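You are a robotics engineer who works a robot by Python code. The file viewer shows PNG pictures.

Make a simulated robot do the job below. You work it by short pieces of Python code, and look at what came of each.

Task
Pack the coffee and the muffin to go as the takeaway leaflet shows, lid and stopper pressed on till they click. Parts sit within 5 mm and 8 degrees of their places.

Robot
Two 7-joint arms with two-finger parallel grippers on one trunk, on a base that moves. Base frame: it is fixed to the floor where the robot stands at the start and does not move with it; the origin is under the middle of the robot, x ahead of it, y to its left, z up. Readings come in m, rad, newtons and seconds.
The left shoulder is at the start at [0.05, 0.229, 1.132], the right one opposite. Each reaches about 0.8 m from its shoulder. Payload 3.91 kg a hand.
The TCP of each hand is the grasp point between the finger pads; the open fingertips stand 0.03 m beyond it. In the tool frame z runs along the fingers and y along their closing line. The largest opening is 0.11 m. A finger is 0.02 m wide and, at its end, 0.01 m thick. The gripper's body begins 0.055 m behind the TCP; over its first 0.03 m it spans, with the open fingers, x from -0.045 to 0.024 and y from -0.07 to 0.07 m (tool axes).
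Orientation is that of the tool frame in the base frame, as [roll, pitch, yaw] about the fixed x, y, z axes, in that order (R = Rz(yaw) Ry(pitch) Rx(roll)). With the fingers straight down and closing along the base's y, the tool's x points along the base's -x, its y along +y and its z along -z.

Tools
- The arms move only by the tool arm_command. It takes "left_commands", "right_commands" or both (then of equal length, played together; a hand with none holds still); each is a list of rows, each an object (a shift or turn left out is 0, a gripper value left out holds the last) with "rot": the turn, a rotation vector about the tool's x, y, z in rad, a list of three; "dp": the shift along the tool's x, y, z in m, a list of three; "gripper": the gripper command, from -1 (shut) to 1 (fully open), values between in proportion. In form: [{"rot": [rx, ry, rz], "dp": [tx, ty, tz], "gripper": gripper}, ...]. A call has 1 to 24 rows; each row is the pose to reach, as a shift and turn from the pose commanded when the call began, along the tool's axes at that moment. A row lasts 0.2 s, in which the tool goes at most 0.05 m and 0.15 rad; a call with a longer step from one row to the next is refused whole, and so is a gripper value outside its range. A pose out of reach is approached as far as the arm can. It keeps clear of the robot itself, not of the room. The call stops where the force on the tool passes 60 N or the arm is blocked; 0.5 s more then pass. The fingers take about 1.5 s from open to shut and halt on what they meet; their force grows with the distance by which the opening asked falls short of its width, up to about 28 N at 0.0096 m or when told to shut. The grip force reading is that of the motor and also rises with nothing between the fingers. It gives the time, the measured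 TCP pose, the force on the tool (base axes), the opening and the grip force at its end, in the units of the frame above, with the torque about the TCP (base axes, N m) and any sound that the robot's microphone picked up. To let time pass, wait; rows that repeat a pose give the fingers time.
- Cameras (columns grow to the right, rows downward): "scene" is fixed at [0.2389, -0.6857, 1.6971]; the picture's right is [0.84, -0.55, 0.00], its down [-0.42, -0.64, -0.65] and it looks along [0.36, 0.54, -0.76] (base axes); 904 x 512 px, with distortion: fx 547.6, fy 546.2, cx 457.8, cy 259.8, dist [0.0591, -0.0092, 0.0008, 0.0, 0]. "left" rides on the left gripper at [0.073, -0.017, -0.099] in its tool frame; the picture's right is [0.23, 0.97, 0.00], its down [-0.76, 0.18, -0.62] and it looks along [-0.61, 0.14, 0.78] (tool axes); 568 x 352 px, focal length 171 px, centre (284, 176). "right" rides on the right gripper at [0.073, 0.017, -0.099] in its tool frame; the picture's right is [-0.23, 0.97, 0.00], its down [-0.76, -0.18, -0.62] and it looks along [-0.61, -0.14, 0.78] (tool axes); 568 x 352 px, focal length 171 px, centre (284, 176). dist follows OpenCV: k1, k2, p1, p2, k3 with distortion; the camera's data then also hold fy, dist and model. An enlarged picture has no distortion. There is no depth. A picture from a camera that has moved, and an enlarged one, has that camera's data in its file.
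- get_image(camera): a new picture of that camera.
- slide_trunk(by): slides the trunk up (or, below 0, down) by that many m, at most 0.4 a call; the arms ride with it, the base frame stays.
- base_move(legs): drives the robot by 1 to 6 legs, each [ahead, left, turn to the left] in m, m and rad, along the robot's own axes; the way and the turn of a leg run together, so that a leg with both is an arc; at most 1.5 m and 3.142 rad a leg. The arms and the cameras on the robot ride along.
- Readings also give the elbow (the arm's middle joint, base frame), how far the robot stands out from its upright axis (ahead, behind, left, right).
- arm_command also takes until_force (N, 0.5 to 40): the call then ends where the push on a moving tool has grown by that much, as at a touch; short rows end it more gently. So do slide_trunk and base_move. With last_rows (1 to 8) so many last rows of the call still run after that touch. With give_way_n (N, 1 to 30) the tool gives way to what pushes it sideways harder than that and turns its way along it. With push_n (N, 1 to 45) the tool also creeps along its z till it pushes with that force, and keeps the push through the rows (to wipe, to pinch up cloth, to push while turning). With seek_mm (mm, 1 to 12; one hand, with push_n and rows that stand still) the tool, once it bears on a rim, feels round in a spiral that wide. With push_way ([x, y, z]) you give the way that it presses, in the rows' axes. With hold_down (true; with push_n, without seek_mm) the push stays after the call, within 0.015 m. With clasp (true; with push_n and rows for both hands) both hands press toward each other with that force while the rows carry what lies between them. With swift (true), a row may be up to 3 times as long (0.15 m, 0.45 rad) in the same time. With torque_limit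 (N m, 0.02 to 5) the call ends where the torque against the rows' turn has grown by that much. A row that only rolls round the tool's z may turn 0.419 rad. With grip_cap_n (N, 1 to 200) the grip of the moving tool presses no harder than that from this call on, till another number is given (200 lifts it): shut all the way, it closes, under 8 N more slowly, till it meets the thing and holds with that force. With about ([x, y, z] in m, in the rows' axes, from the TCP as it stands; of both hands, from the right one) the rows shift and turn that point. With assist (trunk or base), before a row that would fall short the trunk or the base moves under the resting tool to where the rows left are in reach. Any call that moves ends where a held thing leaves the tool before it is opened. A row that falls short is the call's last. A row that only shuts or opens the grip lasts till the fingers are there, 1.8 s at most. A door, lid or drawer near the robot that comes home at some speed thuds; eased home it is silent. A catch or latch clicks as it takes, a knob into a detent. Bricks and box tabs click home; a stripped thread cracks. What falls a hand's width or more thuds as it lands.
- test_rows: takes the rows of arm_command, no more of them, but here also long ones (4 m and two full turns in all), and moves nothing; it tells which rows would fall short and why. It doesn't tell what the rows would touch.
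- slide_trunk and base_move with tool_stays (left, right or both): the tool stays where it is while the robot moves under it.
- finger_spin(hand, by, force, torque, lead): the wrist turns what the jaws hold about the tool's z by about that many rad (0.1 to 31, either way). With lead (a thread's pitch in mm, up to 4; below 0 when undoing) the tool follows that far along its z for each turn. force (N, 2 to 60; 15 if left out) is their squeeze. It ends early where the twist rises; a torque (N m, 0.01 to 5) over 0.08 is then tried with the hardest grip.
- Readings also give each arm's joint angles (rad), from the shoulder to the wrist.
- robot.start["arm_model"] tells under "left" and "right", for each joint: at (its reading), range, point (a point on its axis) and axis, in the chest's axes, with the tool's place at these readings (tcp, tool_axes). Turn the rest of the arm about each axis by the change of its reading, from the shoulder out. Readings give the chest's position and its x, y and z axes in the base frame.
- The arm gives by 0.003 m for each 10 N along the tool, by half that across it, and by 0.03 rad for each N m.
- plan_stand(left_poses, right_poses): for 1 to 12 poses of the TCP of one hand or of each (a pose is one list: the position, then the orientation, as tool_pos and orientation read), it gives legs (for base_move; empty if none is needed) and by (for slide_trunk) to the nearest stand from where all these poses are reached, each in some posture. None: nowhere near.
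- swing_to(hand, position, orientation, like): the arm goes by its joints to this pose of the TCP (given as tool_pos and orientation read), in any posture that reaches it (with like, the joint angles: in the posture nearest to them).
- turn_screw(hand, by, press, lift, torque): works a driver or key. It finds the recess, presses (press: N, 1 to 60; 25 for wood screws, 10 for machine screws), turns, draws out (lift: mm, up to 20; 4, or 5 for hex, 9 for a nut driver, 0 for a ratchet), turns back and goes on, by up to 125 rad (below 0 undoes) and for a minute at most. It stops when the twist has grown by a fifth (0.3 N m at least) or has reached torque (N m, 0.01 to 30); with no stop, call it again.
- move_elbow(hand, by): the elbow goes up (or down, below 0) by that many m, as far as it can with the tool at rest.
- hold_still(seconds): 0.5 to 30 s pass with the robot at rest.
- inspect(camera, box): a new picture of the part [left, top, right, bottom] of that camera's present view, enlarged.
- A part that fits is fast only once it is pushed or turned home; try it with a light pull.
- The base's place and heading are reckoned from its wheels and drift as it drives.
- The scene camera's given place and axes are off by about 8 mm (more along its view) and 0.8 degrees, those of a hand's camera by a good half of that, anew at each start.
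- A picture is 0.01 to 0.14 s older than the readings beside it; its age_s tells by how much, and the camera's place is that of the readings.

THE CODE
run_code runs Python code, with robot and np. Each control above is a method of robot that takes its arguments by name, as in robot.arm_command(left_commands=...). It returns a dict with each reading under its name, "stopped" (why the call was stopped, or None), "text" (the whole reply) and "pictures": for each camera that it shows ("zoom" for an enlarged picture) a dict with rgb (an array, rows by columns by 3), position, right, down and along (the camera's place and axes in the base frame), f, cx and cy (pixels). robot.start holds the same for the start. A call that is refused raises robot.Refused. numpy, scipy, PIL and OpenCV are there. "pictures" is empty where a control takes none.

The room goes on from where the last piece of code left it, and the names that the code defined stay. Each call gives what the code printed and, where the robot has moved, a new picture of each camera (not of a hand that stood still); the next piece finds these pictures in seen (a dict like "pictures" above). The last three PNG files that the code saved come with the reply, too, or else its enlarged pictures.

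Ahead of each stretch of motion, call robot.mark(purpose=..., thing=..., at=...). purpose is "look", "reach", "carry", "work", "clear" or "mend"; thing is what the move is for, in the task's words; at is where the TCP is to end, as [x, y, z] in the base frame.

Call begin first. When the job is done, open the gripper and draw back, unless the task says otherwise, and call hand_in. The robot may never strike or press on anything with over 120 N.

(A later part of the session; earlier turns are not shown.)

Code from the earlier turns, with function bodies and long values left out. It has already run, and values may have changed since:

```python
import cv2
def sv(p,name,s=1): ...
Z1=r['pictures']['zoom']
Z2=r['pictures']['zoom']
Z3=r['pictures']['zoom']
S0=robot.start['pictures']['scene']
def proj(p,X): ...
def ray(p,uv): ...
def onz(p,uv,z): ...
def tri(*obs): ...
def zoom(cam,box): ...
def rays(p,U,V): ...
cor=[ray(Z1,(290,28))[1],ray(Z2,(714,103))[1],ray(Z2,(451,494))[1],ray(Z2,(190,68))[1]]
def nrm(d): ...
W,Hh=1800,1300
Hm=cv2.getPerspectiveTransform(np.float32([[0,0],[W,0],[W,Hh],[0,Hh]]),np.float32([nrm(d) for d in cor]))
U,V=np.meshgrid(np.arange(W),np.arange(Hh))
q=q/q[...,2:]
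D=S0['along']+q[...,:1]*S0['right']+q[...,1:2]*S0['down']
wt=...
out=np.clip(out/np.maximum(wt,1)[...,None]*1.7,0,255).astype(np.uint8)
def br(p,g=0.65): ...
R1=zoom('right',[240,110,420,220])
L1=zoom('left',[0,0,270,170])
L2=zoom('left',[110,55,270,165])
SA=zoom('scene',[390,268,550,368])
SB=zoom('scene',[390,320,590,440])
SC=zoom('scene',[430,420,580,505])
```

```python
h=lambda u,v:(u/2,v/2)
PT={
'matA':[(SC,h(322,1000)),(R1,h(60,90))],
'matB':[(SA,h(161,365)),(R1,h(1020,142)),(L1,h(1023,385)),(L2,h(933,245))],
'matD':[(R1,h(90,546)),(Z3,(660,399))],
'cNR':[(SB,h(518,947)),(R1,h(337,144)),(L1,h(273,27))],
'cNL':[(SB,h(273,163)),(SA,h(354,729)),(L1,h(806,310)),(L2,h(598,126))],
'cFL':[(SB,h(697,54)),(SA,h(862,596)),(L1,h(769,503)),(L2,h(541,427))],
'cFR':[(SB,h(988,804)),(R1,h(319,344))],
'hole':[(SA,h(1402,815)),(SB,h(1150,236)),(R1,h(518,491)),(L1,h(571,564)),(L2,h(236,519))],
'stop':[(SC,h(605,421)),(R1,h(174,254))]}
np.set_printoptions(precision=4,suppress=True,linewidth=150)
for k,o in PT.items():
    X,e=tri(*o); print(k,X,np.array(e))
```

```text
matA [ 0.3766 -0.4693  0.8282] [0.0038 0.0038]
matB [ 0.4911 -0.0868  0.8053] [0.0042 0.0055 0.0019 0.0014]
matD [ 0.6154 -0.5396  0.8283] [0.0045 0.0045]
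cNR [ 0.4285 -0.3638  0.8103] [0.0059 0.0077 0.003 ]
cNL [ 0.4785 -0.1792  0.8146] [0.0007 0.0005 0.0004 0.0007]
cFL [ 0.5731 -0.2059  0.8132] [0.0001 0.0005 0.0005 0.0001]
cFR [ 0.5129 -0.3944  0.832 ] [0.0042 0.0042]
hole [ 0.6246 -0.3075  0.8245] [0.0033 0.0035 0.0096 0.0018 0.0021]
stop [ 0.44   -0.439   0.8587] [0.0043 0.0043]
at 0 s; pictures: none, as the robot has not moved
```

```python
from scipy.optimize import least_squares
from scipy.spatial.transform import Rotation as Rot
for z in (S0,Z1,Z2,Z3,SA,SB,SC): z['cam']='scene'; z['pose']=None
for z in (L1,L2): z['cam']='left'; z['pose']='L0'
R1['cam']='right'; R1['pose']='R0'
P={'scene':np.zeros(6),'left':np.zeros(6),'right':np.zeros(6)}
PRI={'scene':(np.zeros(6),np.array([.005,.005,.008,.009,.009,.009])),
     'left':(np.zeros(6),np.array([.003,.003,.004,.005,.005,.005])),
     'right':(np.zeros(6),np.array([.003,.003,.004,.005,.005,.005]))}
def addpose(n):
    if n and n not in P: P[n]=np.zeros(6); PRI[n]=(np.zeros(6),np.array([.0005]*3+[.001]*3))
addpose('L0');addpose('R0')
def cal(p,Q=None):
    Q=Q or P
    o=Q[p['cam']].copy()
    if p.get('pose') in Q: o=o+Q[p['pose']]
    A=np.stack([p['right'],p['down'],p['along']],1)
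    B=A@Rot.from_rotvec(o[3:]).as_matrix()
    q=dict(p); q['position']=p['position']+A@o[:3]; q['right'],q['down'],q['along']=B.T
    return q
PT['matC']=[(SA,h(1386,63))]
for k,o in PT.items(): P[k]=tri(*o)[0] if len(o)>1 else onz(*o[0],0.81)
CIR={}   # name -> list of (pic, pts)
def circ(name,Q): return Q[name] if name in Q else DER[name](Q)
DER={}
def cpts(c,t): return np.stack([c[0]+c[3]*np.cos(t),c[1]+c[3]*np.sin(t),c[2]+0*t],-1)
def cres(q,c,uv):
    d=rays(q,uv[:,0],uv[:,1]); X=q['position']+d*((c[2]-q['position'][2])/d[:,2])[:,None]
    t=np.arctan2(X[:,1]-c[1],X[:,0]-c[0]); a=proj(q,cpts(c,t)); b=proj(q,cpts(c,t+1e-3))-a
    n=np.stack([b[:,1],-b[:,0]],-1); n/=np.linalg.norm(n,axis=1)[:,None]
    return ((uv-a)*n).sum(1)
def rect(Q,ks,s):
    a,b,c,d=[Q[k] for k in ks]
    return list((a+c-b-d)/s)+[(a[2]-b[2])/s,(a[2]-d[2])/s,((b-a)@(d-a))/np.linalg.norm(b-a)/s]
EXTRA=[lambda Q:rect(Q,['matA','matB','matC','matD'],2e-4),lambda Q:rect(Q,['cNR','cNL','cFL','cFR'],2e-4)]
def solve(show=True):
    ks=list(P); sz=np.cumsum([0]+[len(P[k]) for k in ks])
    def un(x): return {k:x[sz[i]:sz[i+1]] for i,k in enumerate(ks)}
    def f(x,rep=False):
        Q=un(x); r=[]; C={}
        def cc(p):
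            if id(p) not in C: C[id(p)]=cal(p,Q)
            return C[id(p)]
        for k,(m,s) in PRI.items(): r+=list((Q[k]-m)/s)
        for k,o in PT.items():
            for p,uv in o:
                e=proj(cc(p),circ(k,Q)[:3])[0]-uv; r+=list(e/0.8)
                if rep and np.abs(e).max()>1.5: print('pt',k,p['cam'],p['pose'],e)
        for k,o in CIR.items():
            for p,uv in o:
                e=cres(cc(p),circ(k,Q),uv); r+=list(e/0.5/max(1,np.sqrt(len(e)/10)))
                if rep and np.sqrt((e**2).mean())>0.7: print('cir',k,p['cam'],p['pose'],len(e),np.sqrt((e**2).mean()))
        for g in EXTRA: r+=list(g(Q))
        return np.array(r)
    s=least_squares(f,np.concatenate([P[k] for k in ks]),x_scale=1e-3,loss='soft_l1',f_scale=2,max_nfev=40)
    P.update(un(s.x)); f(s.x,True)
    global SD
    SD=un(np.sqrt(np.diag(np.linalg.pinv(s.jac.T@s.jac))))
    if show:
        for k in ks:
            if show is True or k in show: print(k,P[k],'+-',(SD[k]*1000).round(1))
    print('cost',s.cost,len(s.fun))
def addc(name,p,pts,z0=None):
    uv=np.array(pts,float)/2
    CIR.setdefault(name,[]).append((p,uv))
    if name not in P and name not in DER:
        X=np.array([onz(cal(p),u,z0) for u in uv]); A=np.c_[2*X[:,:2],np.ones(len(X))]
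        s=np.linalg.lstsq(A,(X[:,:2]**2).sum(1),rcond=None)[0]; P[name]=np.array([s[0],s[1],z0,np.sqrt(s[2]+s[0]**2+s[1]**2)])
solve()
```

```text
scene [-0.0029  0.0028 -0.0103 -0.0021  0.0036 -0.0069] +- [3.7 3.7 7.4 3.3 3.6 3.6]
left [-0.0013  0.0012 -0.0021  0.0048 -0.0066  0.0035] +- [2.8 2.5 3.3 4.3 5.3 3.9]
right [ 0.0023 -0.0006  0.0038  0.003   0.0073 -0.0062] +- [2.8 2.4 3.1 3.8 4.6 3.6]
L0 [-0.      0.     -0.      0.0002 -0.0002  0.0001] +- [0.5 0.5 0.5 1.  1.  1. ]
R0 [ 0.0001 -0.      0.0001  0.0001  0.0002 -0.0002] +- [0.5 0.5 0.5 1.  1.  1. ]
matA [ 0.3812 -0.4716  0.8064] +- [2.9 3.7 5.9]
matB [ 0.4884 -0.0899  0.8064] +- [3.4 3.  5.9]
matD [ 0.6289 -0.5413  0.8064] +- [4.6 4.5 5.9]
cNR [ 0.4262 -0.366   0.8113] +- [3.  3.  5.8]
cNL [ 0.4768 -0.1851  0.8113] +- [3.2 2.6 5.8]
cFL [ 0.5718 -0.2118  0.8113] +- [3.9 2.7 5.8]
cFR [ 0.5212 -0.3926  0.8113] +- [3.6 3.2 5.8]
hole [ 0.6224 -0.3111  0.8248] +- [4.3 3.  5.7]
stop [ 0.4464 -0.4392  0.8392] +- [3.1 3.5 5.6]
matC [ 0.7361 -0.1596  0.8063] +- [5.5 3.1 5.9]
cost 10.762976228943412 100
at 0 s; pictures: none, as the robot has not moved
```

```python
from scipy.ndimage import map_coordinates, gaussian_filter1d
addc('slv',SA,[(210,335),(425,165),(637,335),(420,510),(270,219),(570,208),(270,460),(575,455)],0.86)
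addc('slv',L2,[(558,315),(660,202),(850,385),(740,493),(780,247)])
addc('wL',SA,[(454,785),(685,587),(915,785),(685,983),(520,645),(850,924)],0.85)
addc('wL',L2,[(159,150),(255,54),(490,285),(395,384),(400,120)])
addc('wL',R1,[(566,315),(645,384),(620,234)])
addc('wR',SB,[(478,590),(680,404),(888,590),(685,777)],0.85)
addc('wR',R1,[(349,297),(455,207),(547,280),(440,375)])
addc('wR',L1,[(234,170),(290,112),(494,305),(445,369)])
addc('cup',SB,[(1284,620),(1475,453),(1717,670),(1530,850),(1350,776),(1650,528)],0.92)
addc('cup',R1,[(144,595),(230,539),(321,600),(170,640)])
addc('cup',L1,[(165,560),(125,590),(60,437),(40,573)])
addc('lidtop',SA,[(1199,695),(1594,720),(1405,873),(1250,590),(1540,826),(1500,572)],0.825)
addc('lidtop',L2,[(192,515),(255,467),(380,525),(250,612)])
addc('lidtop',R1,[(487,505),(560,448),(632,493),(555,552)])
solve(['slv','wL','wR','cup','lidtop'])
def ov(p,cs,s=2,pts=()):
    im=cv2.resize(br(p),None,fx=s,fy=s,interpolation=cv2.INTER_CUBIC); q=cal(p)
    for c in cs:
        c=circ(c,P) if isinstance(c,str) else c
        for u in proj(q,cpts(c,np.linspace(0,2*np.pi,60)))*s-0.5:
            if np.abs(u).max()<5000: cv2.circle(im,(int(u[0]*16),int(u[1]*16)),20,(255,0,0),-1,cv2.LINE_AA,4)
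    for X in pts:
        u=proj(q,X)[0]*s-0.5; cv2.drawMarker(im,(int(round(u[0])),int(round(u[1]))),(255,255,0),cv2.MARKER_CROSS,14,1)
    return im
cs=['slv','wL','wR','cup','lidtop']
sv(ov(SA,cs),'a.png'); sv(ov(L1,cs),'b.png'); sv(ov(R1,cs),'c.png')
```

```text
cir cup left L0 4 1.0548969320513797
cir lidtop scene None 6 0.8273651358769688
slv [ 0.5186 -0.1421  0.8583  0.0395] +- [3.3 2.6 4.7 0.4]
wL [ 0.5108 -0.244   0.8483  0.0406] +- [3.2 2.4 4.8 0.4]
wR [ 0.486  -0.3316  0.8481  0.0406] +- [3.1 2.6 4.8 0.4]
cup [ 0.5887 -0.447   0.9035  0.0395] +- [3.8 3.3 4.4 0.4]
lidtop [ 0.6347 -0.2904  0.8281  0.0357] +- [4.1 2.7 5.  0.4]
cost 43.54325873572223 167
at 0 s; pictures: a.png, b.png, c.png
```

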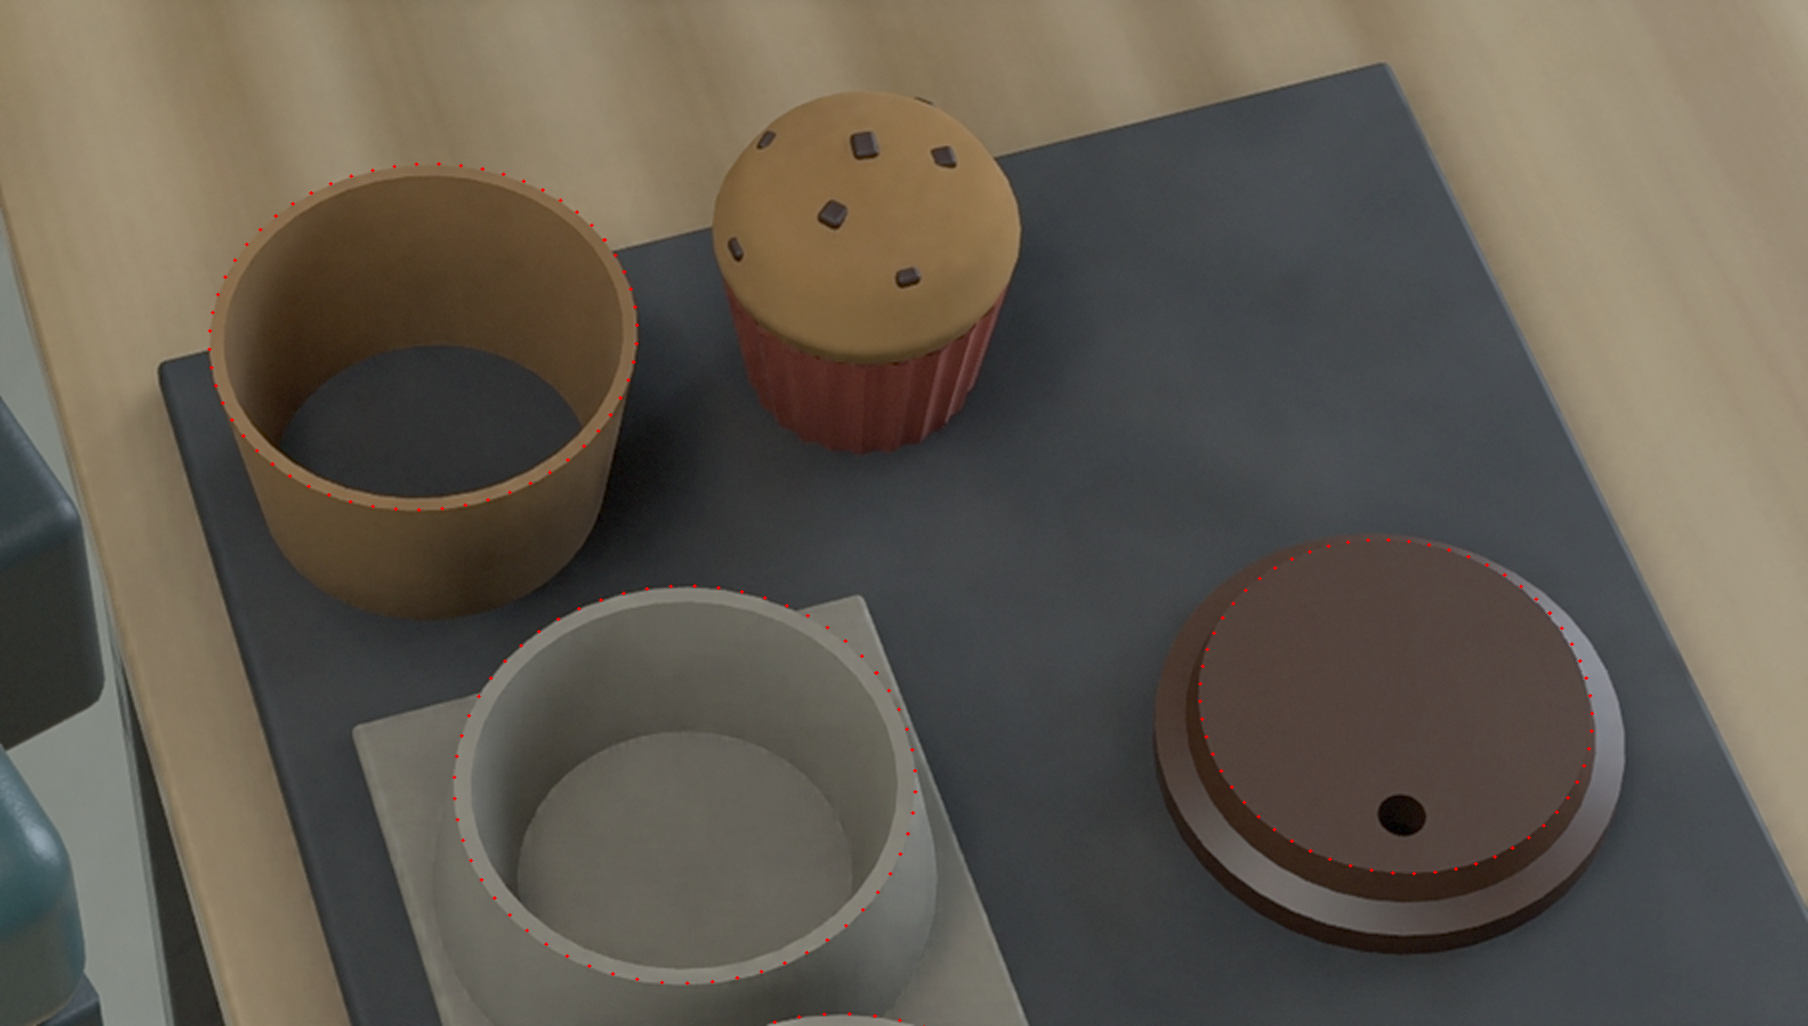

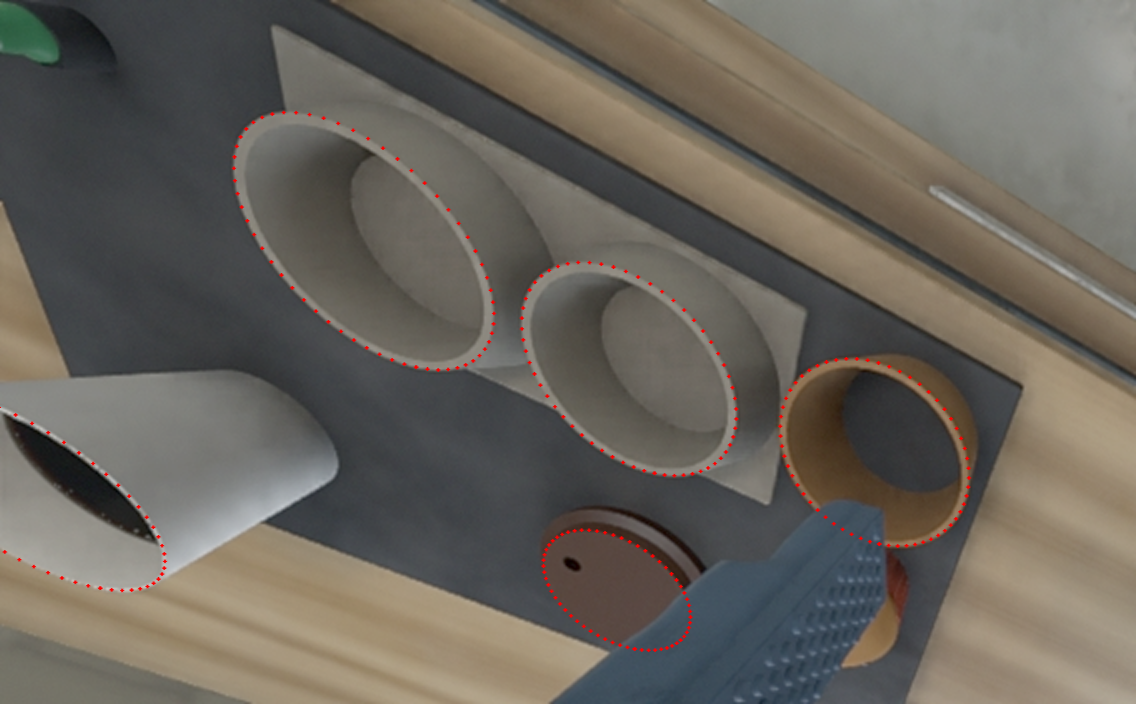

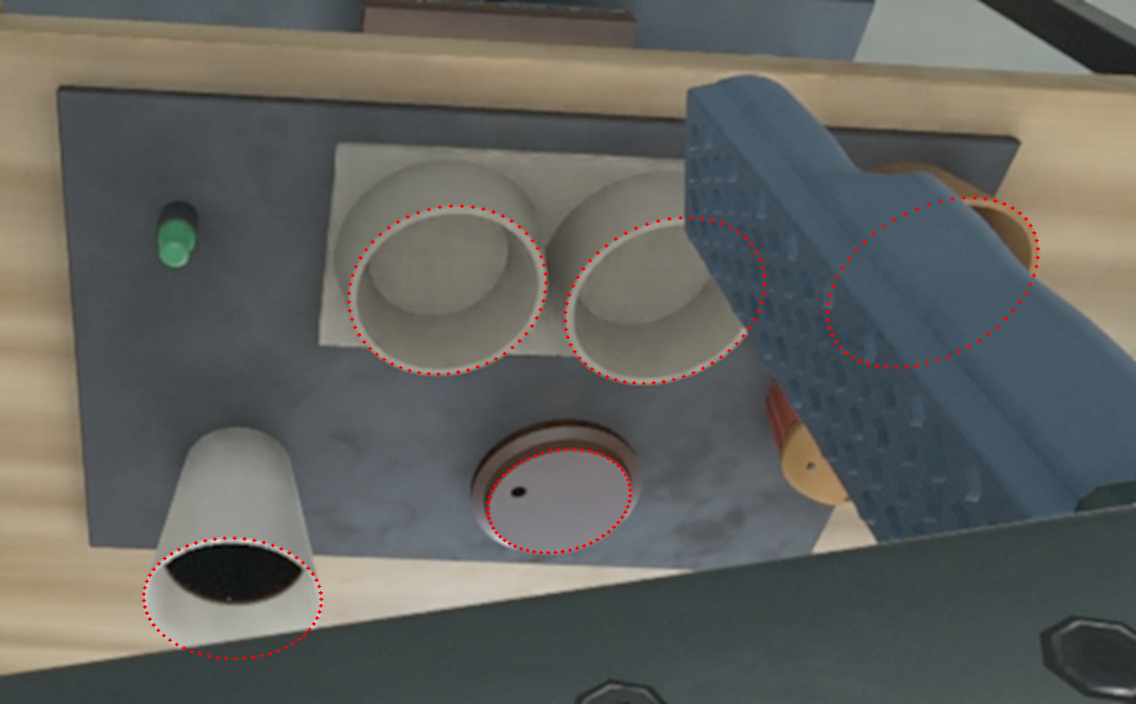

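```python
def coax(name,p,pts,z0):
    c=circ(name,P) if isinstance(name,str) else name; uv=np.array(pts,float)/2; q=cal(p)
    s=least_squares(lambda x:cres(q,[c[0],c[1],x[0],x[1]],uv),[z0,0.03],x_scale=1e-3); return s.x,np.abs(s.fun).max().round(1)
for k in ['matA','matB','cNR','cNL','cFL','cFR','hole','stop']: print(k,P[k])
print('slv inner top',coax('slv',SA,[(224,335),(425,176),(623,335),(420,497)],.858))
print('slv outer bot',coax('slv',SA,[(430,620),(320,588),(550,575)],.81))
print('slv inner bot',coax('slv',SA,[(432,345),(282,442),(581,425)],.81))
print('well inner top',coax('wL',SA,[(470,785),(685,601),(898,785),(685,968)],.848))
print('well inner bot',coax('wL',SA,[(517,870),(685,732),(852,870)],.81))
print('well outer bot',coax('wR',SB,[(690,871),(459,680),(903,660)],.81))
print('cup bot',coax('cup',SB,[(1447,988),(1340,943),(1520,963)],.81))
print('coffee',coax('cup',SB,[(1460,551),(1659,740),(1320,625)],.88))
print('lid step',coax('lidtop',SA,[(1186,705),(1405,901),(1260,845)],.82))
print('lid outer top',coax('lidtop',SA,[(1155,725),(1405,935),(1624,745)],.82))
print('lid outer bot',coax('lidtop',SA,[(1400,954),(1250,905),(1550,893)],.81))
print('hole',coax(P['hole'],SA,[(1378,815),(1426,816),(1402,795),(1402,836)],.828))
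print('stop top',coax(P['stop'],SC,[(561,425),(650,425),(605,382)],.84))
print('stop flange',coax(P['stop'],SC,[(545,465),(659,465),(602,523)],.83))
print('holder top',coax(P['stop'],SC,[(535,472),(668,472),(601,534)],.83))
print('holder bot',coax(P['stop'],SC,[(533,520),(598,577),(650,552)],.81))
# muffin
q=cal(SA); zm=P['matA'][2]
uv=np.array([(862,452),(800,437),(925,439),(960,410),(765,405)])/2
uv2=np.array([(713,225),(1020,228),(866,363),(760,322),(975,322)])/2
q2=cal(L2); uv3=np.array([(740,610),(725,655)])/2
q3=cal(R1); uv4=np.array([(781,455),(790,432)])/2
s=least_squares(lambda x:np.r_[cres(q,[x[0],x[1],zm,x[2]],uv),cres(q,[x[0],x[1],x[3],x[4]],uv2),cres(q2,[x[0],x[1],x[3],x[4]],uv3),cres(q3,[x[0],x[1],x[3],x[4]],uv4)],[.59,-.17,.02,.85,.03],x_scale=1e-3)
print('muffin',s.x,s.fun); MUF=s.x
for z in (.86,.865,.87,.875): print(z,onz(q,h(864,143),z))
d=P['cNL']-P['cNR']; print('carrier axis',np.degrees(np.arctan2(d[1],d[0]))); d=P['hole']-P['lidtop'][:3]; print('hole dir',np.degrees(np.arctan2(d[1],d[0])),np.linalg.norm(d[:2]))
for nm,pp,uv in [('leaf1 R',Z2,(451,494)),('leaf2 L',Z3,(740,168))]: print(nm,onz(cal(pp),uv,.803))
```

```text
matA [ 0.3811 -0.4695  0.8109]
matB [ 0.4878 -0.0902  0.8109]
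cNR [ 0.426  -0.3646  0.8154]
cNL [ 0.4763 -0.1846  0.8154]
cFL [ 0.5707 -0.2111  0.8154]
cFR [ 0.5204 -0.391   0.8154]
hole [ 0.6211 -0.3099  0.8285]
stop [ 0.4459 -0.4374  0.8431]
slv inner top (array([0.8583, 0.0368]), np.float64(0.3))
slv outer bot (array([0.8112, 0.032 ]), np.float64(0.9))
slv inner bot (array([0.8131, 0.0301]), np.float64(0.1))
well inner top (array([0.8482, 0.0376]), np.float64(0.7))
well inner bot (array([0.8157, 0.0303]), np.float64(0.9))
well outer bot (array([0.8159, 0.0452]), np.float64(0.1))
cup bot (array([0.8096, 0.0257]), np.float64(0.0))
coffee (array([0.8762, 0.0335]), np.float64(0.6))
lid step (array([0.8231, 0.0379]), np.float64(1.3))
lid outer top (array([0.8188, 0.0429]), np.float64(1.3))
lid outer bot (array([0.8038, 0.0381]), np.float64(0.7))
hole (array([0.8282, 0.0043]), np.float64(0.2))
stop top (array([0.8417, 0.0058]), np.float64(0.6))
stop flange (array([0.8278, 0.0075]), np.float64(0.8))
holder top (array([0.8273, 0.0088]), np.float64(0.6))
holder bot (array([0.8109, 0.0086]), np.float64(0.7))
muffin [ 0.6026 -0.1642  0.0213  0.8527  0.0291] [ 1.0312  0.0777  0.0576 -0.6993 -0.3209 -0.1927  0.1156 -2.1189  0.4268  1.0127  1.4314 -1.2177  0.6589  0.3171]
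0.86 [ 0.611  -0.1505  0.86  ]
0.865 [ 0.6087 -0.1537  0.865 ]
0.87 [ 0.6065 -0.1569  0.87  ]
0.875 [ 0.6042 -0.1601  0.875 ]
carrier axis 74.37640919067253
hole dir -124.79118395852757 0.0237521545440658
leaf1 R [ 0.8543 -0.3761  0.803 ]
leaf2 L [ 0.8421 -0.4182  0.803 ]
at 0 s; pictures: none, as the robot has not moved
```

```python
st=robot.start
for hnd in ('left','right'):
    p=st['pictures'][hnd]; print(hnd,st[hnd+'_tool_pos'],st[hnd+'_orientation'],p['position'],p['right'],p['down'],p['along'])
    g=robot.get_image(camera=hnd); print(g.keys(),g['text']); p=g['pictures'][hnd]; print(p['position'],p['right'],p['down'],p['along'])
RD=np.diag([-1.,1,-1])
def RY(deg): return Rot.from_euler('z',deg,degrees=True).as_matrix()@RD
def eul(R): return list(Rot.from_matrix(R).as_euler('xyz'))
def mpose(r,hnd='right'): return np.array(r[hnd+'_tool_pos']),Rot.from_euler('xyz',r[hnd+'_orientation']).as_matrix()
def row(cur,p,R,g=None):
    d={'dp':[float(v) for v in cur[1].T@(np.array(p)-cur[0])],'rot':[float(v) for v in Rot.from_matrix(cur[1].T@R).as_rotvec()]}
    if g is not None: d['gripper']=float(g)
    return d
cur=mpose(st)
for nm,p,y in [('slv',[.5186,-.142,.873],30),('cup',[.589,-.447,.91],0),('cup up',[.589,-.447,1.0],0),('lid',[.635,-.29,.843],35),('lid',[.635,-.29,.96],35),('muf',[.603,-.164,.875],100),('wR',[.486,-.332,.88],-70),('stop',[.446,-.437,.86],-35)]:
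    print(nm,robot.test_rows(right_commands=[row(cur,p,RY(y))])['text'])
curL=mpose(st,'left')
for nm,p,y in [('slv',[.5186,-.142,.873],-54),('wL',[.511,-.244,.89],-54)]:
    print('L',nm,robot.test_rows(left_commands=[row(curL,p,RY(y))])['text'])
```

```text
left [0.4684, -0.0169, 1.0703] [-3.14, 0.0, -3.141] [ 0.3931 -0.0341  1.1677] [-0.2271  0.9739 -0.0007] [0.7609 0.1779 0.6241] [ 0.6079  0.1412 -0.7814]
dict_keys(['stopped', 'text', 'taken', 'pictures']) taken
[ 0.3931 -0.0341  1.1677] [-0.2271  0.9739 -0.0007] [0.7609 0.1779 0.6241] [ 0.6079  0.1412 -0.7814]
right [0.311, -0.368, 1.1343] [-3.141, -0.001, 3.141] [ 0.237  -0.3509  1.2334] [ 0.227   0.9739 -0.0034] [ 0.7625 -0.1755  0.6228] [ 0.6059 -0.144  -0.7824]
dict_keys(['stopped', 'text', 'taken', 'pictures']) taken
[ 0.237  -0.3509  1.2334] [ 0.227   0.9739 -0.0034] [ 0.7625 -0.1755  0.6228] [ 0.6059 -0.144  -0.7824]
slv right hand would fall short: row 1 (row 1: joint 1, 2 at its end (1 is at the shoulder); short by 0.068 m and 0.087 rad; another posture of the arm reaches the last pose; with assist the robot looks for a place from which the rows are in reach)
cup right hand would fall short: row 1 (row 1: joint 1, 7 at its end (1 is at the shoulder); short by 0.057 m and 0.0 rad; another posture of the arm reaches the last pose; with assist the robot looks for a place from which the rows are in reach)
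cup up right hand would fall short: row 1 (row 1: joint 1, 7 at its end (1 is at the shoulder); short by 0.044 m and 0.0 rad; another posture of the arm reaches the last pose; with assist the robot looks for a place from which the rows are in reach)
lid right hand would fall short: row 1 (row 1: joint 1, 7 at its end (1 is at the shoulder); short by 0.156 m and 0.227 rad; another posture of the arm reaches the last pose; with assist the robot looks for a place from which the rows are in reach)
lid right hand would fall short: row 1 (row 1: joint 1, 7 at its end (1 is at the shoulder); short by 0.13 m and 0.227 rad; another posture of the arm reaches the last pose; with assist the robot looks for a place from which the rows are in reach)
muf right hand would fall short: row 1 (row 1: joint 1, 7 at its end (1 is at the shoulder); short by 0.268 m and 1.065 rad; another posture of the arm reaches the last pose; with assist the robot looks for a place from which the rows are in reach)
wR every row is in reach
stop every row is in reach
L slv left hand would fall short: row 1 (row 1: joint 7 at its end (1 is at the shoulder); short by 0.018 m and 0.07 rad; another posture of the arm reaches the last pose; with assist the robot looks for a place from which the rows are in reach)
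L wL left hand would fall short: row 1 (row 1: joint 2 at its end (1 is at the shoulder); short by 0.107 m and 0.332 rad; no clear posture reaches the last pose from here; it does with the base 0.071 m ahead and -0.071 to the left; with assist the robot looks for a place from which the rows are in reach)
at 0 s; pictures: scene
```

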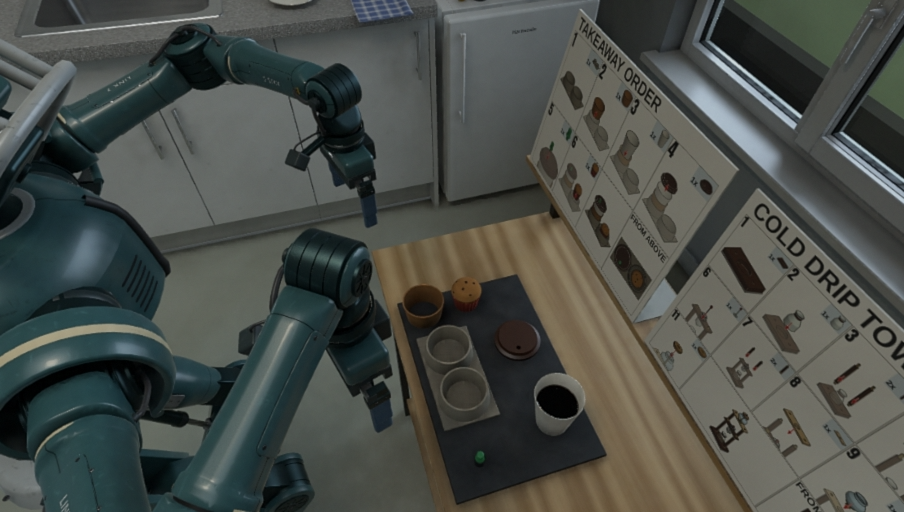

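```python
from scipy.interpolate import PchipInterpolator
from scipy.spatial.transform import Slerp
AM=st['arm_model']
CMD={k:(np.array(AM[k]['tcp'])+[0,0,1.132],Rot.from_matrix(np.array(AM[k]['tool_axes']).T).as_matrix()) for k in AM}
G=lambda w: float(np.clip(w/0.055-1,-1,1))
def path(hnd,wps,R=None,n=None,v=0.04,g=None,rspan=(0,1),blend=0.03,start=None,gat=0):
    c=start or CMD[hnd]; W=[c[0]]+[np.array(w,float) for w in wps]; R=c[1] if R is None else R
    pts=[W[0]]
    for a,b,d in zip(W[:-2],W[1:-1],W[2:]):
        l=min(blend,np.linalg.norm(b-a)*.5,np.linalg.norm(d-b)*.5)
        p0=b+(a-b)/np.linalg.norm(a-b)*l; p2=b+(d-b)/np.linalg.norm(d-b)*l
        pts+=[(1-t)**2*p0+2*t*(1-t)*b+t*t*p2 for t in np.linspace(0,1,12)]
    pts=np.array(pts+[W[-1]]); s=np.r_[0,np.cumsum(np.linalg.norm(np.diff(pts,axis=0),axis=1)+1e-12)]
    rv=Rot.from_matrix(c[1].T@R).as_rotvec()
    def gen(n):
        t=(np.arange(n)+.5)/n; w=np.minimum(1,np.minimum(t,1-t)/0.25); u=np.cumsum(w)/w.sum()
        X=np.stack([np.interp(u*s[-1],s,pts[:,i]) for i in range(3)],-1); a=np.clip((u-rspan[0])/(rspan[1]-rspan[0]),0,1)
        return X,a
    if n is None:
        for n in range(1,200):
            X,a=gen(n)
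            if np.linalg.norm(np.diff(np.vstack([c[0],X]),axis=0),axis=1).max()<=v and np.diff(np.r_[0,a]).max()*np.linalg.norm(rv)<=0.147: break
    X,a=gen(n)
    return [(x,c[1]@Rot.from_rotvec(rv*k).as_matrix(),g if i>=gat else None) for i,(x,k) in enumerate(zip(X,a))]
LOG=[]
def run(right=None,left=None,test=False,**kw):
    a={}
    for hnd,ps in (('right',right),('left',left)):
        if ps: a[hnd+'_commands']=[row(CMD[hnd],*p) for p in ps]
    if test: return robot.test_rows(**a)['text']
    global last
    r=robot.arm_command(**a,**kw); last=r
    for hnd,ps in (('right',right),('left',left)):
        if ps: CMD[hnd]=(np.array(ps[-1][0]),ps[-1][1])
    LOG.append((dict(CMD),{k:v for k,v in r.items() if k!='pictures'}))
    print(r['text']); print('stopped:',r['stopped'],'| cmd',CMD['right'][0],'meas-cmd',mpose(r)[0]-CMD['right'][0])
    return r
seq=[([.5186,-.142,.93],-54),([.5186,-.142,.873],-54),([.511,-.244,.93],-54),([.589,-.447,.97],-54),([.589,-.447,.91],-54),([.589,-.447,1.0],-54),([.511,-.244,1.0],-54),([.635,-.29,.95],-45),([.635,-.29,.843],-45),([.635,-.29,.96],-45),([.511,-.244,.96],-116),([.446,-.437,.86],-116),([.49,-.24,.98],-116),([.603,-.164,.875],-116),([.59,-.31,.95],-200),([.486,-.332,.88],-286)]
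print(run(right=[(np.array(p),RY(y),None) for p,y in seq],test=True))
pr=path('right',[[.5186,-.142,.975],[.5186,-.142,.925]],RY(-54),blend=.05); 
pl=path('left',[[.41,.06,1.0704]],n=7); pl+=[pl[-1]]*(len(pr)-len(pl))
print(len(pr),run(pr,pl,test=True))
```

```text
right hand would fall short: row 1, 2, 3, 5, 6, 8, 9, 10, 11, 14, 15, 16 (row 1: joint 1, 2 at its end (1 is at the shoulder); short by 0.045 m and 0.105 rad; another posture of the arm reaches the last pose; with assist the robot looks for a place from which the rows are in reach)
14 right hand would fall short: row 11, 12, 13, 14 (row 11: joint 1, 2 at its end (1 is at the shoulder); short by 0.029 m and 0.07 rad; another posture of the arm reaches the last pose; with assist the robot looks for a place from which the rows are in reach)
at 0 s; pictures: scene
```

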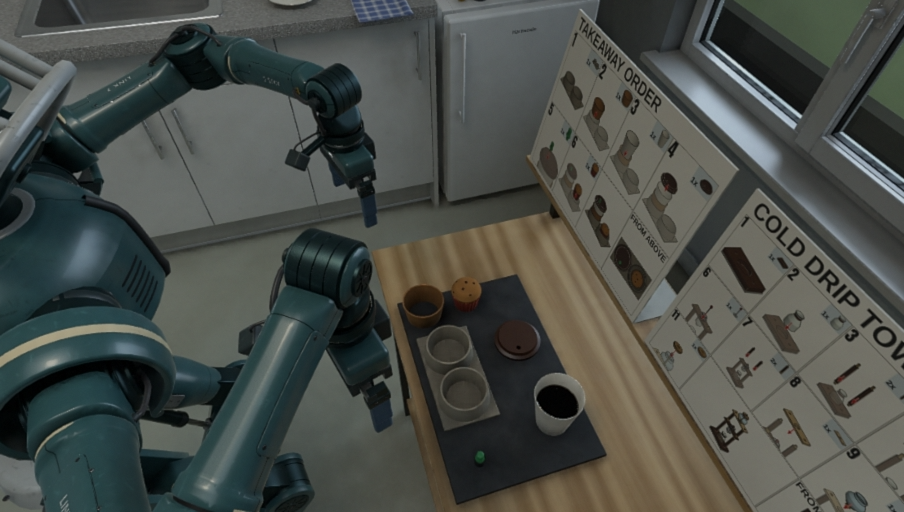

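```python
def fk(q,hnd='right',chest=np.array([0,0,1.132])):
    m=AM[hnd]; R=np.eye(3); t=np.zeros(3); J=[]
    for i in range(7):
        p=np.array(m['point'][i]); a=np.array(m['axis'][i]); a=a/np.linalg.norm(a)
        J.append(R@p+t+chest)
        Ri=Rot.from_rotvec(a*(q[i]-m['at'][i])).as_matrix()
        t=t+R@(p-Ri@p); R=R@Ri
    return R@np.array(m['tcp'])+t+chest,R@np.array(m['tool_axes']).T,np.array(J)
def ik(p,R,q0,hnd='right',ez=None):
    rg=np.array(AM[hnd]['range'])
    def f(q):
        a,b,J=fk(q,hnd); return np.r_[(a-p)*100,Rot.from_matrix(b.T@R).as_rotvec()*30,(q-q0)*.02,[] if ez is None else [(J[3][2]-ez)*5]]
    s=least_squares(f,np.clip(q0,rg[:,0]+.03,rg[:,1]-.03),bounds=(rg[:,0]+.02,rg[:,1]-.02)); return s.x,np.linalg.norm(s.fun[:3])/100
for ez in (1.10,1.18):
  q=np.array([1.6,.5,-1.5,1.2,-1.5,1.6,-1.5]); print(ez)
  for p,y in seq:
    q,e=ik(np.array(p),RY(y),q,ez=ez); print(p,y,q.round(2),round(e,4),fk(q)[2][3].round(2))
q0=np.array(AM['right']['at'])
for ez in (1.12,1.2):
  q1,e=ik(np.array([.5186,-.142,.97]),RY(-54),np.array([1.6,.5,-1.5,1.2,-1.5,1.6,-1.5]),ez=ez); print(q1)
  for t in np.linspace(0,1,9):
    a,b,J=fk(q0+(q1-q0)*t); print(a.round(3),b[:,2].round(2),J[3].round(2))
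```

```text
1.1
[0.5186, -0.142, 0.93] -54 [ 1.44  0.54 -1.42  1.48 -1.69  1.64 -1.27] 0.0 [ 0.32 -0.37  1.1 ]
[0.5186, -0.142, 0.873] -54 [ 1.46  0.53 -1.62  1.46 -1.66  1.45 -1.27] 0.0 [ 0.33 -0.37  1.1 ]
[0.511, -0.244, 0.93] -54 [ 1.42  0.79 -1.39  1.56 -1.68  1.64 -1.44] 0.0 [ 0.28 -0.44  1.1 ]
[0.589, -0.447, 0.97] -54 [ 1.4   0.7  -0.96  0.75 -2.04  1.8  -2.24] 0.0 [ 0.3  -0.42  1.1 ]
[0.589, -0.447, 0.91] -54 [ 1.42  0.74 -1.33  0.75 -1.75  1.58 -2.21] 0.0 [ 0.29 -0.42  1.1 ]
[0.589, -0.447, 1.0] -54 [ 1.39  0.64 -0.71  0.73 -2.26  1.92 -2.3 ] 0.0 [ 0.31 -0.4   1.1 ]
[0.511, -0.244, 1.0] -54 [ 1.4   0.74 -1.14  1.55 -1.71  1.88 -1.45] 0.0 [ 0.29 -0.43  1.1 ]
[0.635, -0.29, 0.95] -45 [ 1.43  0.4  -1.09  0.68 -1.99  1.73 -2.14] 0.0 [ 0.34 -0.33  1.1 ]
[0.635, -0.29, 0.843] -45 [ 1.48  0.37 -1.85  0.57 -1.35  1.33 -2.17] 0.0 [ 0.34 -0.32  1.1 ]
[0.635, -0.29, 0.96] -45 [ 1.43  0.39 -1.02  0.68 -2.05  1.77 -2.15] 0.0 [ 0.34 -0.33  1.1 ]
[0.511, -0.244, 0.96] -116 [ 1.41  0.78 -1.28  1.56 -1.69  1.75 -0.36] 0.0 [ 0.28 -0.43  1.1 ]
[0.446, -0.437, 0.86] -116 [ 1.27  1.26 -1.45  1.6  -1.67  1.41 -0.77] 0.0 [ 0.16 -0.52  1.1 ]
[0.49, -0.24, 0.98] -116 [ 1.4   0.81 -1.21  1.66 -1.67  1.81 -0.3 ] 0.0 [ 0.28 -0.44  1.1 ]
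[0.603, -0.164, 0.875] -116 [ 1.47  0.35 -1.6   0.95 -1.61  1.46 -0.51] 0.0 [ 0.35 -0.32  1.1 ]
[0.59, -0.31, 0.95] -200 [ 1.42  0.65 -1.24  1.06 -1.79  1.72  0.73] 0.0 [ 0.31 -0.4   1.1 ]
[0.486, -0.332, 0.88] -286 [ 1.39  1.02 -1.51  1.61 -1.67  1.48  2.44] 0.0 [ 0.23 -0.48  1.1 ]
1.18
[0.5186, -0.142, 0.93] -54 [ 1.77  0.51 -1.9   1.48 -1.38  1.36 -1.28] 0.0 [ 0.33 -0.36  1.18]
[0.5186, -0.142, 0.873] -54 [ 1.77  0.45 -2.11  1.46 -1.32  1.15 -1.29] 0.0 [ 0.33 -0.35  1.18]
[0.511, -0.244, 0.93] -54 [ 1.81  0.76 -1.95  1.56 -1.4   1.36 -1.45] 0.0 [ 0.28 -0.43  1.18]
[0.589, -0.447, 0.97] -54 [ 1.81  0.72 -2.06  0.75 -1.21  1.48 -2.23] 0.0 [ 0.29 -0.42  1.18]
[0.589, -0.447, 0.91] -54 [ 1.82  0.64 -2.46  0.75 -0.86  1.26 -2.3 ] 0.0 [ 0.3  -0.4   1.18]
[0.589, -0.447, 1.0] -54 [ 1.79  0.73 -1.88  0.73 -1.34  1.59 -2.22] 0.0 [ 0.29 -0.42  1.18]
[0.511, -0.244, 1.0] -54 [ 1.79  0.79 -1.71  1.55 -1.42  1.59 -1.45] 0.0 [ 0.28 -0.43  1.18]
[0.635, -0.29, 0.95] -45 [ 1.77  0.39 -2.17  0.68 -1.04  1.4  -2.16] 0.0 [ 0.34 -0.33  1.18]
[0.635, -0.29, 0.843] -45 [ 1.64  0.27 -2.55  0.58 -0.67  1.17 -2.28] 0.0002 [ 0.35 -0.3   1.14]
[0.635, -0.29, 0.96] -45 [ 1.77  0.4  -2.11  0.68 -1.09  1.44 -2.15] 0.0 [ 0.34 -0.33  1.18]
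[0.511, -0.244, 0.96] -116 [ 1.8   0.78 -1.85  1.56 -1.41  1.46 -0.37] 0.0 [ 0.28 -0.43  1.18]
[0.446, -0.437, 0.86] -116 [ 2.02  1.14 -2.45  1.6  -1.38  1.11 -0.79] 0.0 [ 0.18 -0.51  1.18]
[0.49, -0.24, 0.98] -116 [ 1.81  0.83 -1.78  1.66 -1.42  1.53 -0.31] 0.0 [ 0.27 -0.44  1.18]
[0.603, -0.164, 0.875] -116 [ 1.77  0.22 -2.35  0.95 -0.93  1.14 -0.62] 0.0 [ 0.35 -0.28  1.18]
[0.59, -0.31, 0.95] -200 [ 1.79  0.64 -1.98  1.06 -1.28  1.42  0.72] 0.0 [ 0.31 -0.4   1.18]
[0.486, -0.332, 0.88] -286 [ 1.88  0.93 -2.21  1.61 -1.39  1.18  2.43] 0.0 [ 0.24 -0.47  1.18]
[ 1.5153  0.5346 -1.3998  1.4807 -1.6318  1.7084 -1.2614]
[ 0.31  -0.368  1.134] [-0. -0. -1.] [ 0.07 -0.52  1.23]
[ 0.323 -0.398  1.104] [ 0.03  0.15 -0.99] [ 0.06 -0.54  1.18]
[ 0.344 -0.406  1.065] [ 0.04  0.28 -0.96] [ 0.07 -0.54  1.13]
[ 0.374 -0.389  1.025] [ 0.02  0.39 -0.92] [ 0.1  -0.53  1.08]
[ 0.409 -0.351  0.992] [-0.02  0.44 -0.9 ] [ 0.15 -0.51  1.05]
[ 0.443 -0.296  0.972] [-0.07  0.43 -0.9 ] [ 0.2  -0.49  1.04]
[ 0.473 -0.237  0.962] [-0.11  0.35 -0.93] [ 0.25 -0.45  1.05]
[ 0.496 -0.183  0.961] [-0.09  0.2  -0.97] [ 0.29 -0.41  1.08]
[ 0.519 -0.142  0.97 ] [-0. -0. -1.] [ 0.33 -0.37  1.12]
[ 1.8386  0.5149 -1.8817  1.4808 -1.3207  1.4207 -1.2886]
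[ 0.31  -0.368  1.134] [-0. -0. -1.] [ 0.07 -0.52  1.23]
[ 0.324 -0.39   1.1  ] [ 0.02  0.2  -0.98] [ 0.06 -0.54  1.18]
[ 0.349 -0.386  1.059] [ 0.03  0.38 -0.92] [ 0.08 -0.54  1.12]
[ 0.382 -0.354  1.022] [-0.    0.51 -0.86] [ 0.11 -0.53  1.08]
[ 0.417 -0.3    0.995] [-0.06  0.56 -0.82] [ 0.16 -0.51  1.06]
[ 0.446 -0.237  0.978] [-0.13  0.54 -0.83] [ 0.22 -0.48  1.07]
[ 0.467 -0.181  0.968] [-0.16  0.43 -0.89] [ 0.27 -0.45  1.09]
[ 0.489 -0.146  0.962] [-0.12  0.25 -0.96] [ 0.3  -0.41  1.14]
[ 0.519 -0.142  0.97 ] [-0. -0. -1.] [ 0.32 -0.36  1.2 ]
at 0 s; pictures: none, as the robot has not moved
```

```python
robot.mark(purpose='clear',thing='left hand away from the sleeve',at=[.41,.06,1.07])
run(left=path('left',[[.41,.06,1.0704]],n=4))
tgt=np.array([.5186,-.142,.96])
q1,e=ik(tgt,RY(-54),np.array([1.6,.5,-1.5,1.2,-1.5,1.6,-1.5]),ez=1.125)
robot.mark(purpose='reach',thing='cup sleeve',at=[.5186,-.142,.873])
last=robot.swing_to(hand='right',position=list(tgt),orientation=eul(RY(-54)),like=[float(v) for v in q1]); print(last['text'])
CMD['right']=(tgt,RY(-54))
print(fk(last['right_joint angles'],chest=np.array(last['chest position']))[0])
```

```text
t: 1.3
left_tool_pos: [0.41, 0.0588, 1.0713]
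left_orientation: [-3.139, 0.002, -3.14]
left_force: [-0.5, -0.5, -0.8]
left_moment: [0.0, 0.01, 0.01]
left_width: 0.1101
left_finger_force: 0.1
left_joint angles: [1.848, 0.445, -1.494, 1.768, -1.286, 1.709, -1.787]
left_elbow: [0.3271, 0.3446, 1.2135]
right_tool_pos: [0.311, -0.3682, 1.1342]
right_orientation: [3.141, -0.001, 3.141]
right_force: [-0.4, 0.1, -0.3]
right_moment: [0.0, 0.0, 0.0]
right_width: 0.1102
right_finger_force: 0.1
right_joint angles: [-0.049, 1.854, 0.562, 2.049, -1.066, 1.866, -2.499]
right_elbow: [0.0728, -0.5219, 1.2285]
left joints allow a turn about the tool's z of: [1.222, -5.411]
trunk travel left (down, up): [-0.352, 0.151]
robot x, y, heading: [0.001, -0.003, -0.001]
stands out: [0.455, 0.295, 0.401, 0.594]
chest position: [0.0005, 0.0008, 1.1325]
chest axes: [[1.0, 0.0, 0.0], [0.0, 1.0, 0.0001], [0.0, -0.0001, 1.0]]
stopped: None | cmd [ 0.3096 -0.3675  1.1341] meas-cmd [ 0.0014 -0.0007  0.0001]
t: 5.4
left_tool_pos: [0.4099, 0.0586, 1.0712]
left_orientation: [-3.14, 0.0, -3.141]
left_force: [0.8, -0.1, -0.8]
left_moment: [-0.02, -0.03, 0.01]
left_width: 0.1101
left_finger_force: 0.0
left_joint angles: [1.854, 0.442, -1.491, 1.761, -1.279, 1.716, -1.789]
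left_elbow: [0.3298, 0.3427, 1.2112]
right_tool_pos: [0.5179, -0.1421, 0.9601]
right_orientation: [3.139, 0.002, 2.203]
right_force: [-0.5, 0.5, 0.5]
right_moment: [-0.02, 0.03, 0.0]
right_width: 0.1102
right_finger_force: 0.1
right_joint angles: [1.543, 0.541, -1.461, 1.484, -1.606, 1.663, -1.26]
right_elbow: [0.3271, -0.3712, 1.1234]
trunk travel left (down, up): [-0.352, 0.151]
robot x, y, heading: [0.001, -0.003, -0.001]
stands out: [0.582, 0.295, 0.4, 0.437]
chest position: [-0.0002, 0.0001, 1.1289]
chest axes: [[1.0, 0.0, 0.0], [0.0, 1.0, -0.0001], [0.0, 0.0001, 1.0]]
[ 0.5186 -0.1421  0.9607]
at 5 s; pictures: scene, right, left
```

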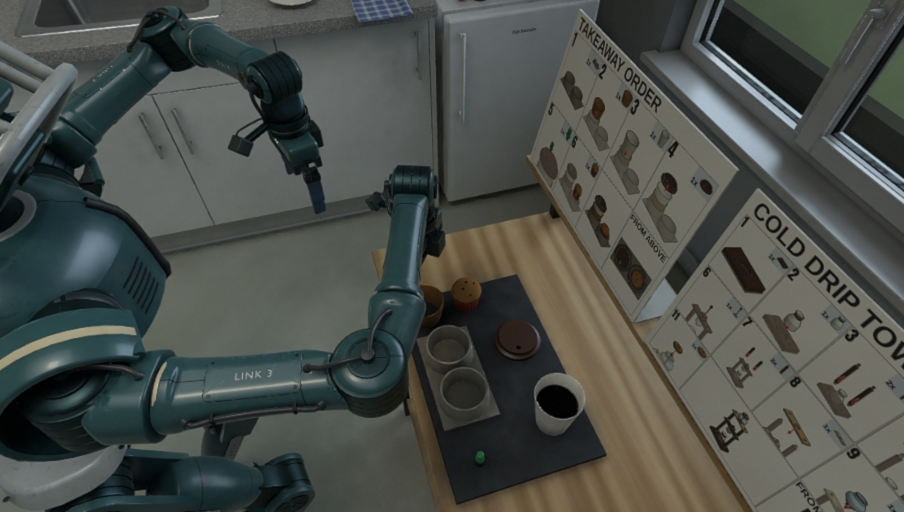

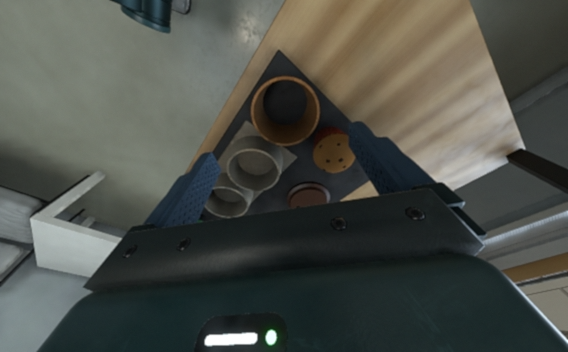

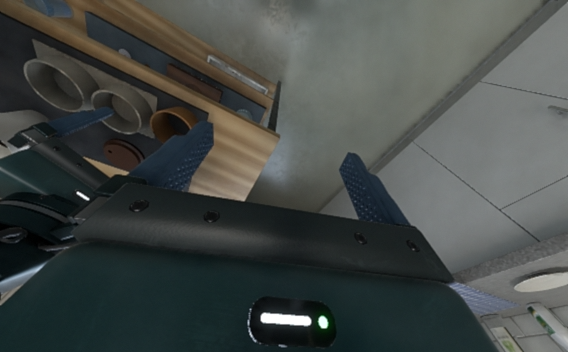

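```python
def axes(p): return np.stack([p['right'],p['down'],p['along']],1)
for hnd in ('right','left'):
  for r_,p in ((st,st['pictures'][hnd]),(last,seen[hnd])):
    a,b=mpose(r_,hnd); print(hnd,b.T@(p['position']-a),(b.T@axes(p)).T.ravel())
R2=zoom('right',[215,40,385,150]); R3=zoom('right',[190,110,380,228]); L3=zoom('left',[0,25,230,175])
sv(br(R2),'a.png',2); sv(br(R3),'b.png',2); sv(br(L3),'c.png',2)
print(R2['position'],seen['right']['position'])
```

```text
right [ 0.0741  0.017  -0.099 ] [-0.2264  0.974   0.0026 -0.762  -0.1754 -0.6235 -0.6068 -0.1432  0.7819]
right [ 0.0734  0.0172 -0.1006] [-0.2291  0.9734  0.0025 -0.7615 -0.1777 -0.6233 -0.6064 -0.1446  0.7819]
left [ 0.0753 -0.0173 -0.0974] [ 0.2265  0.974  -0.0009 -0.761   0.1765 -0.6244 -0.608   0.1421  0.7812]
left [ 0.0732 -0.017  -0.0972] [ 0.2275  0.9737 -0.0002 -0.7617  0.178  -0.6231 -0.6067  0.142   0.7822]
[ 0.4881 -0.0727  1.0606] [ 0.4881 -0.0727  1.0606]
at 5 s; pictures: a.png, b.png, c.png
```

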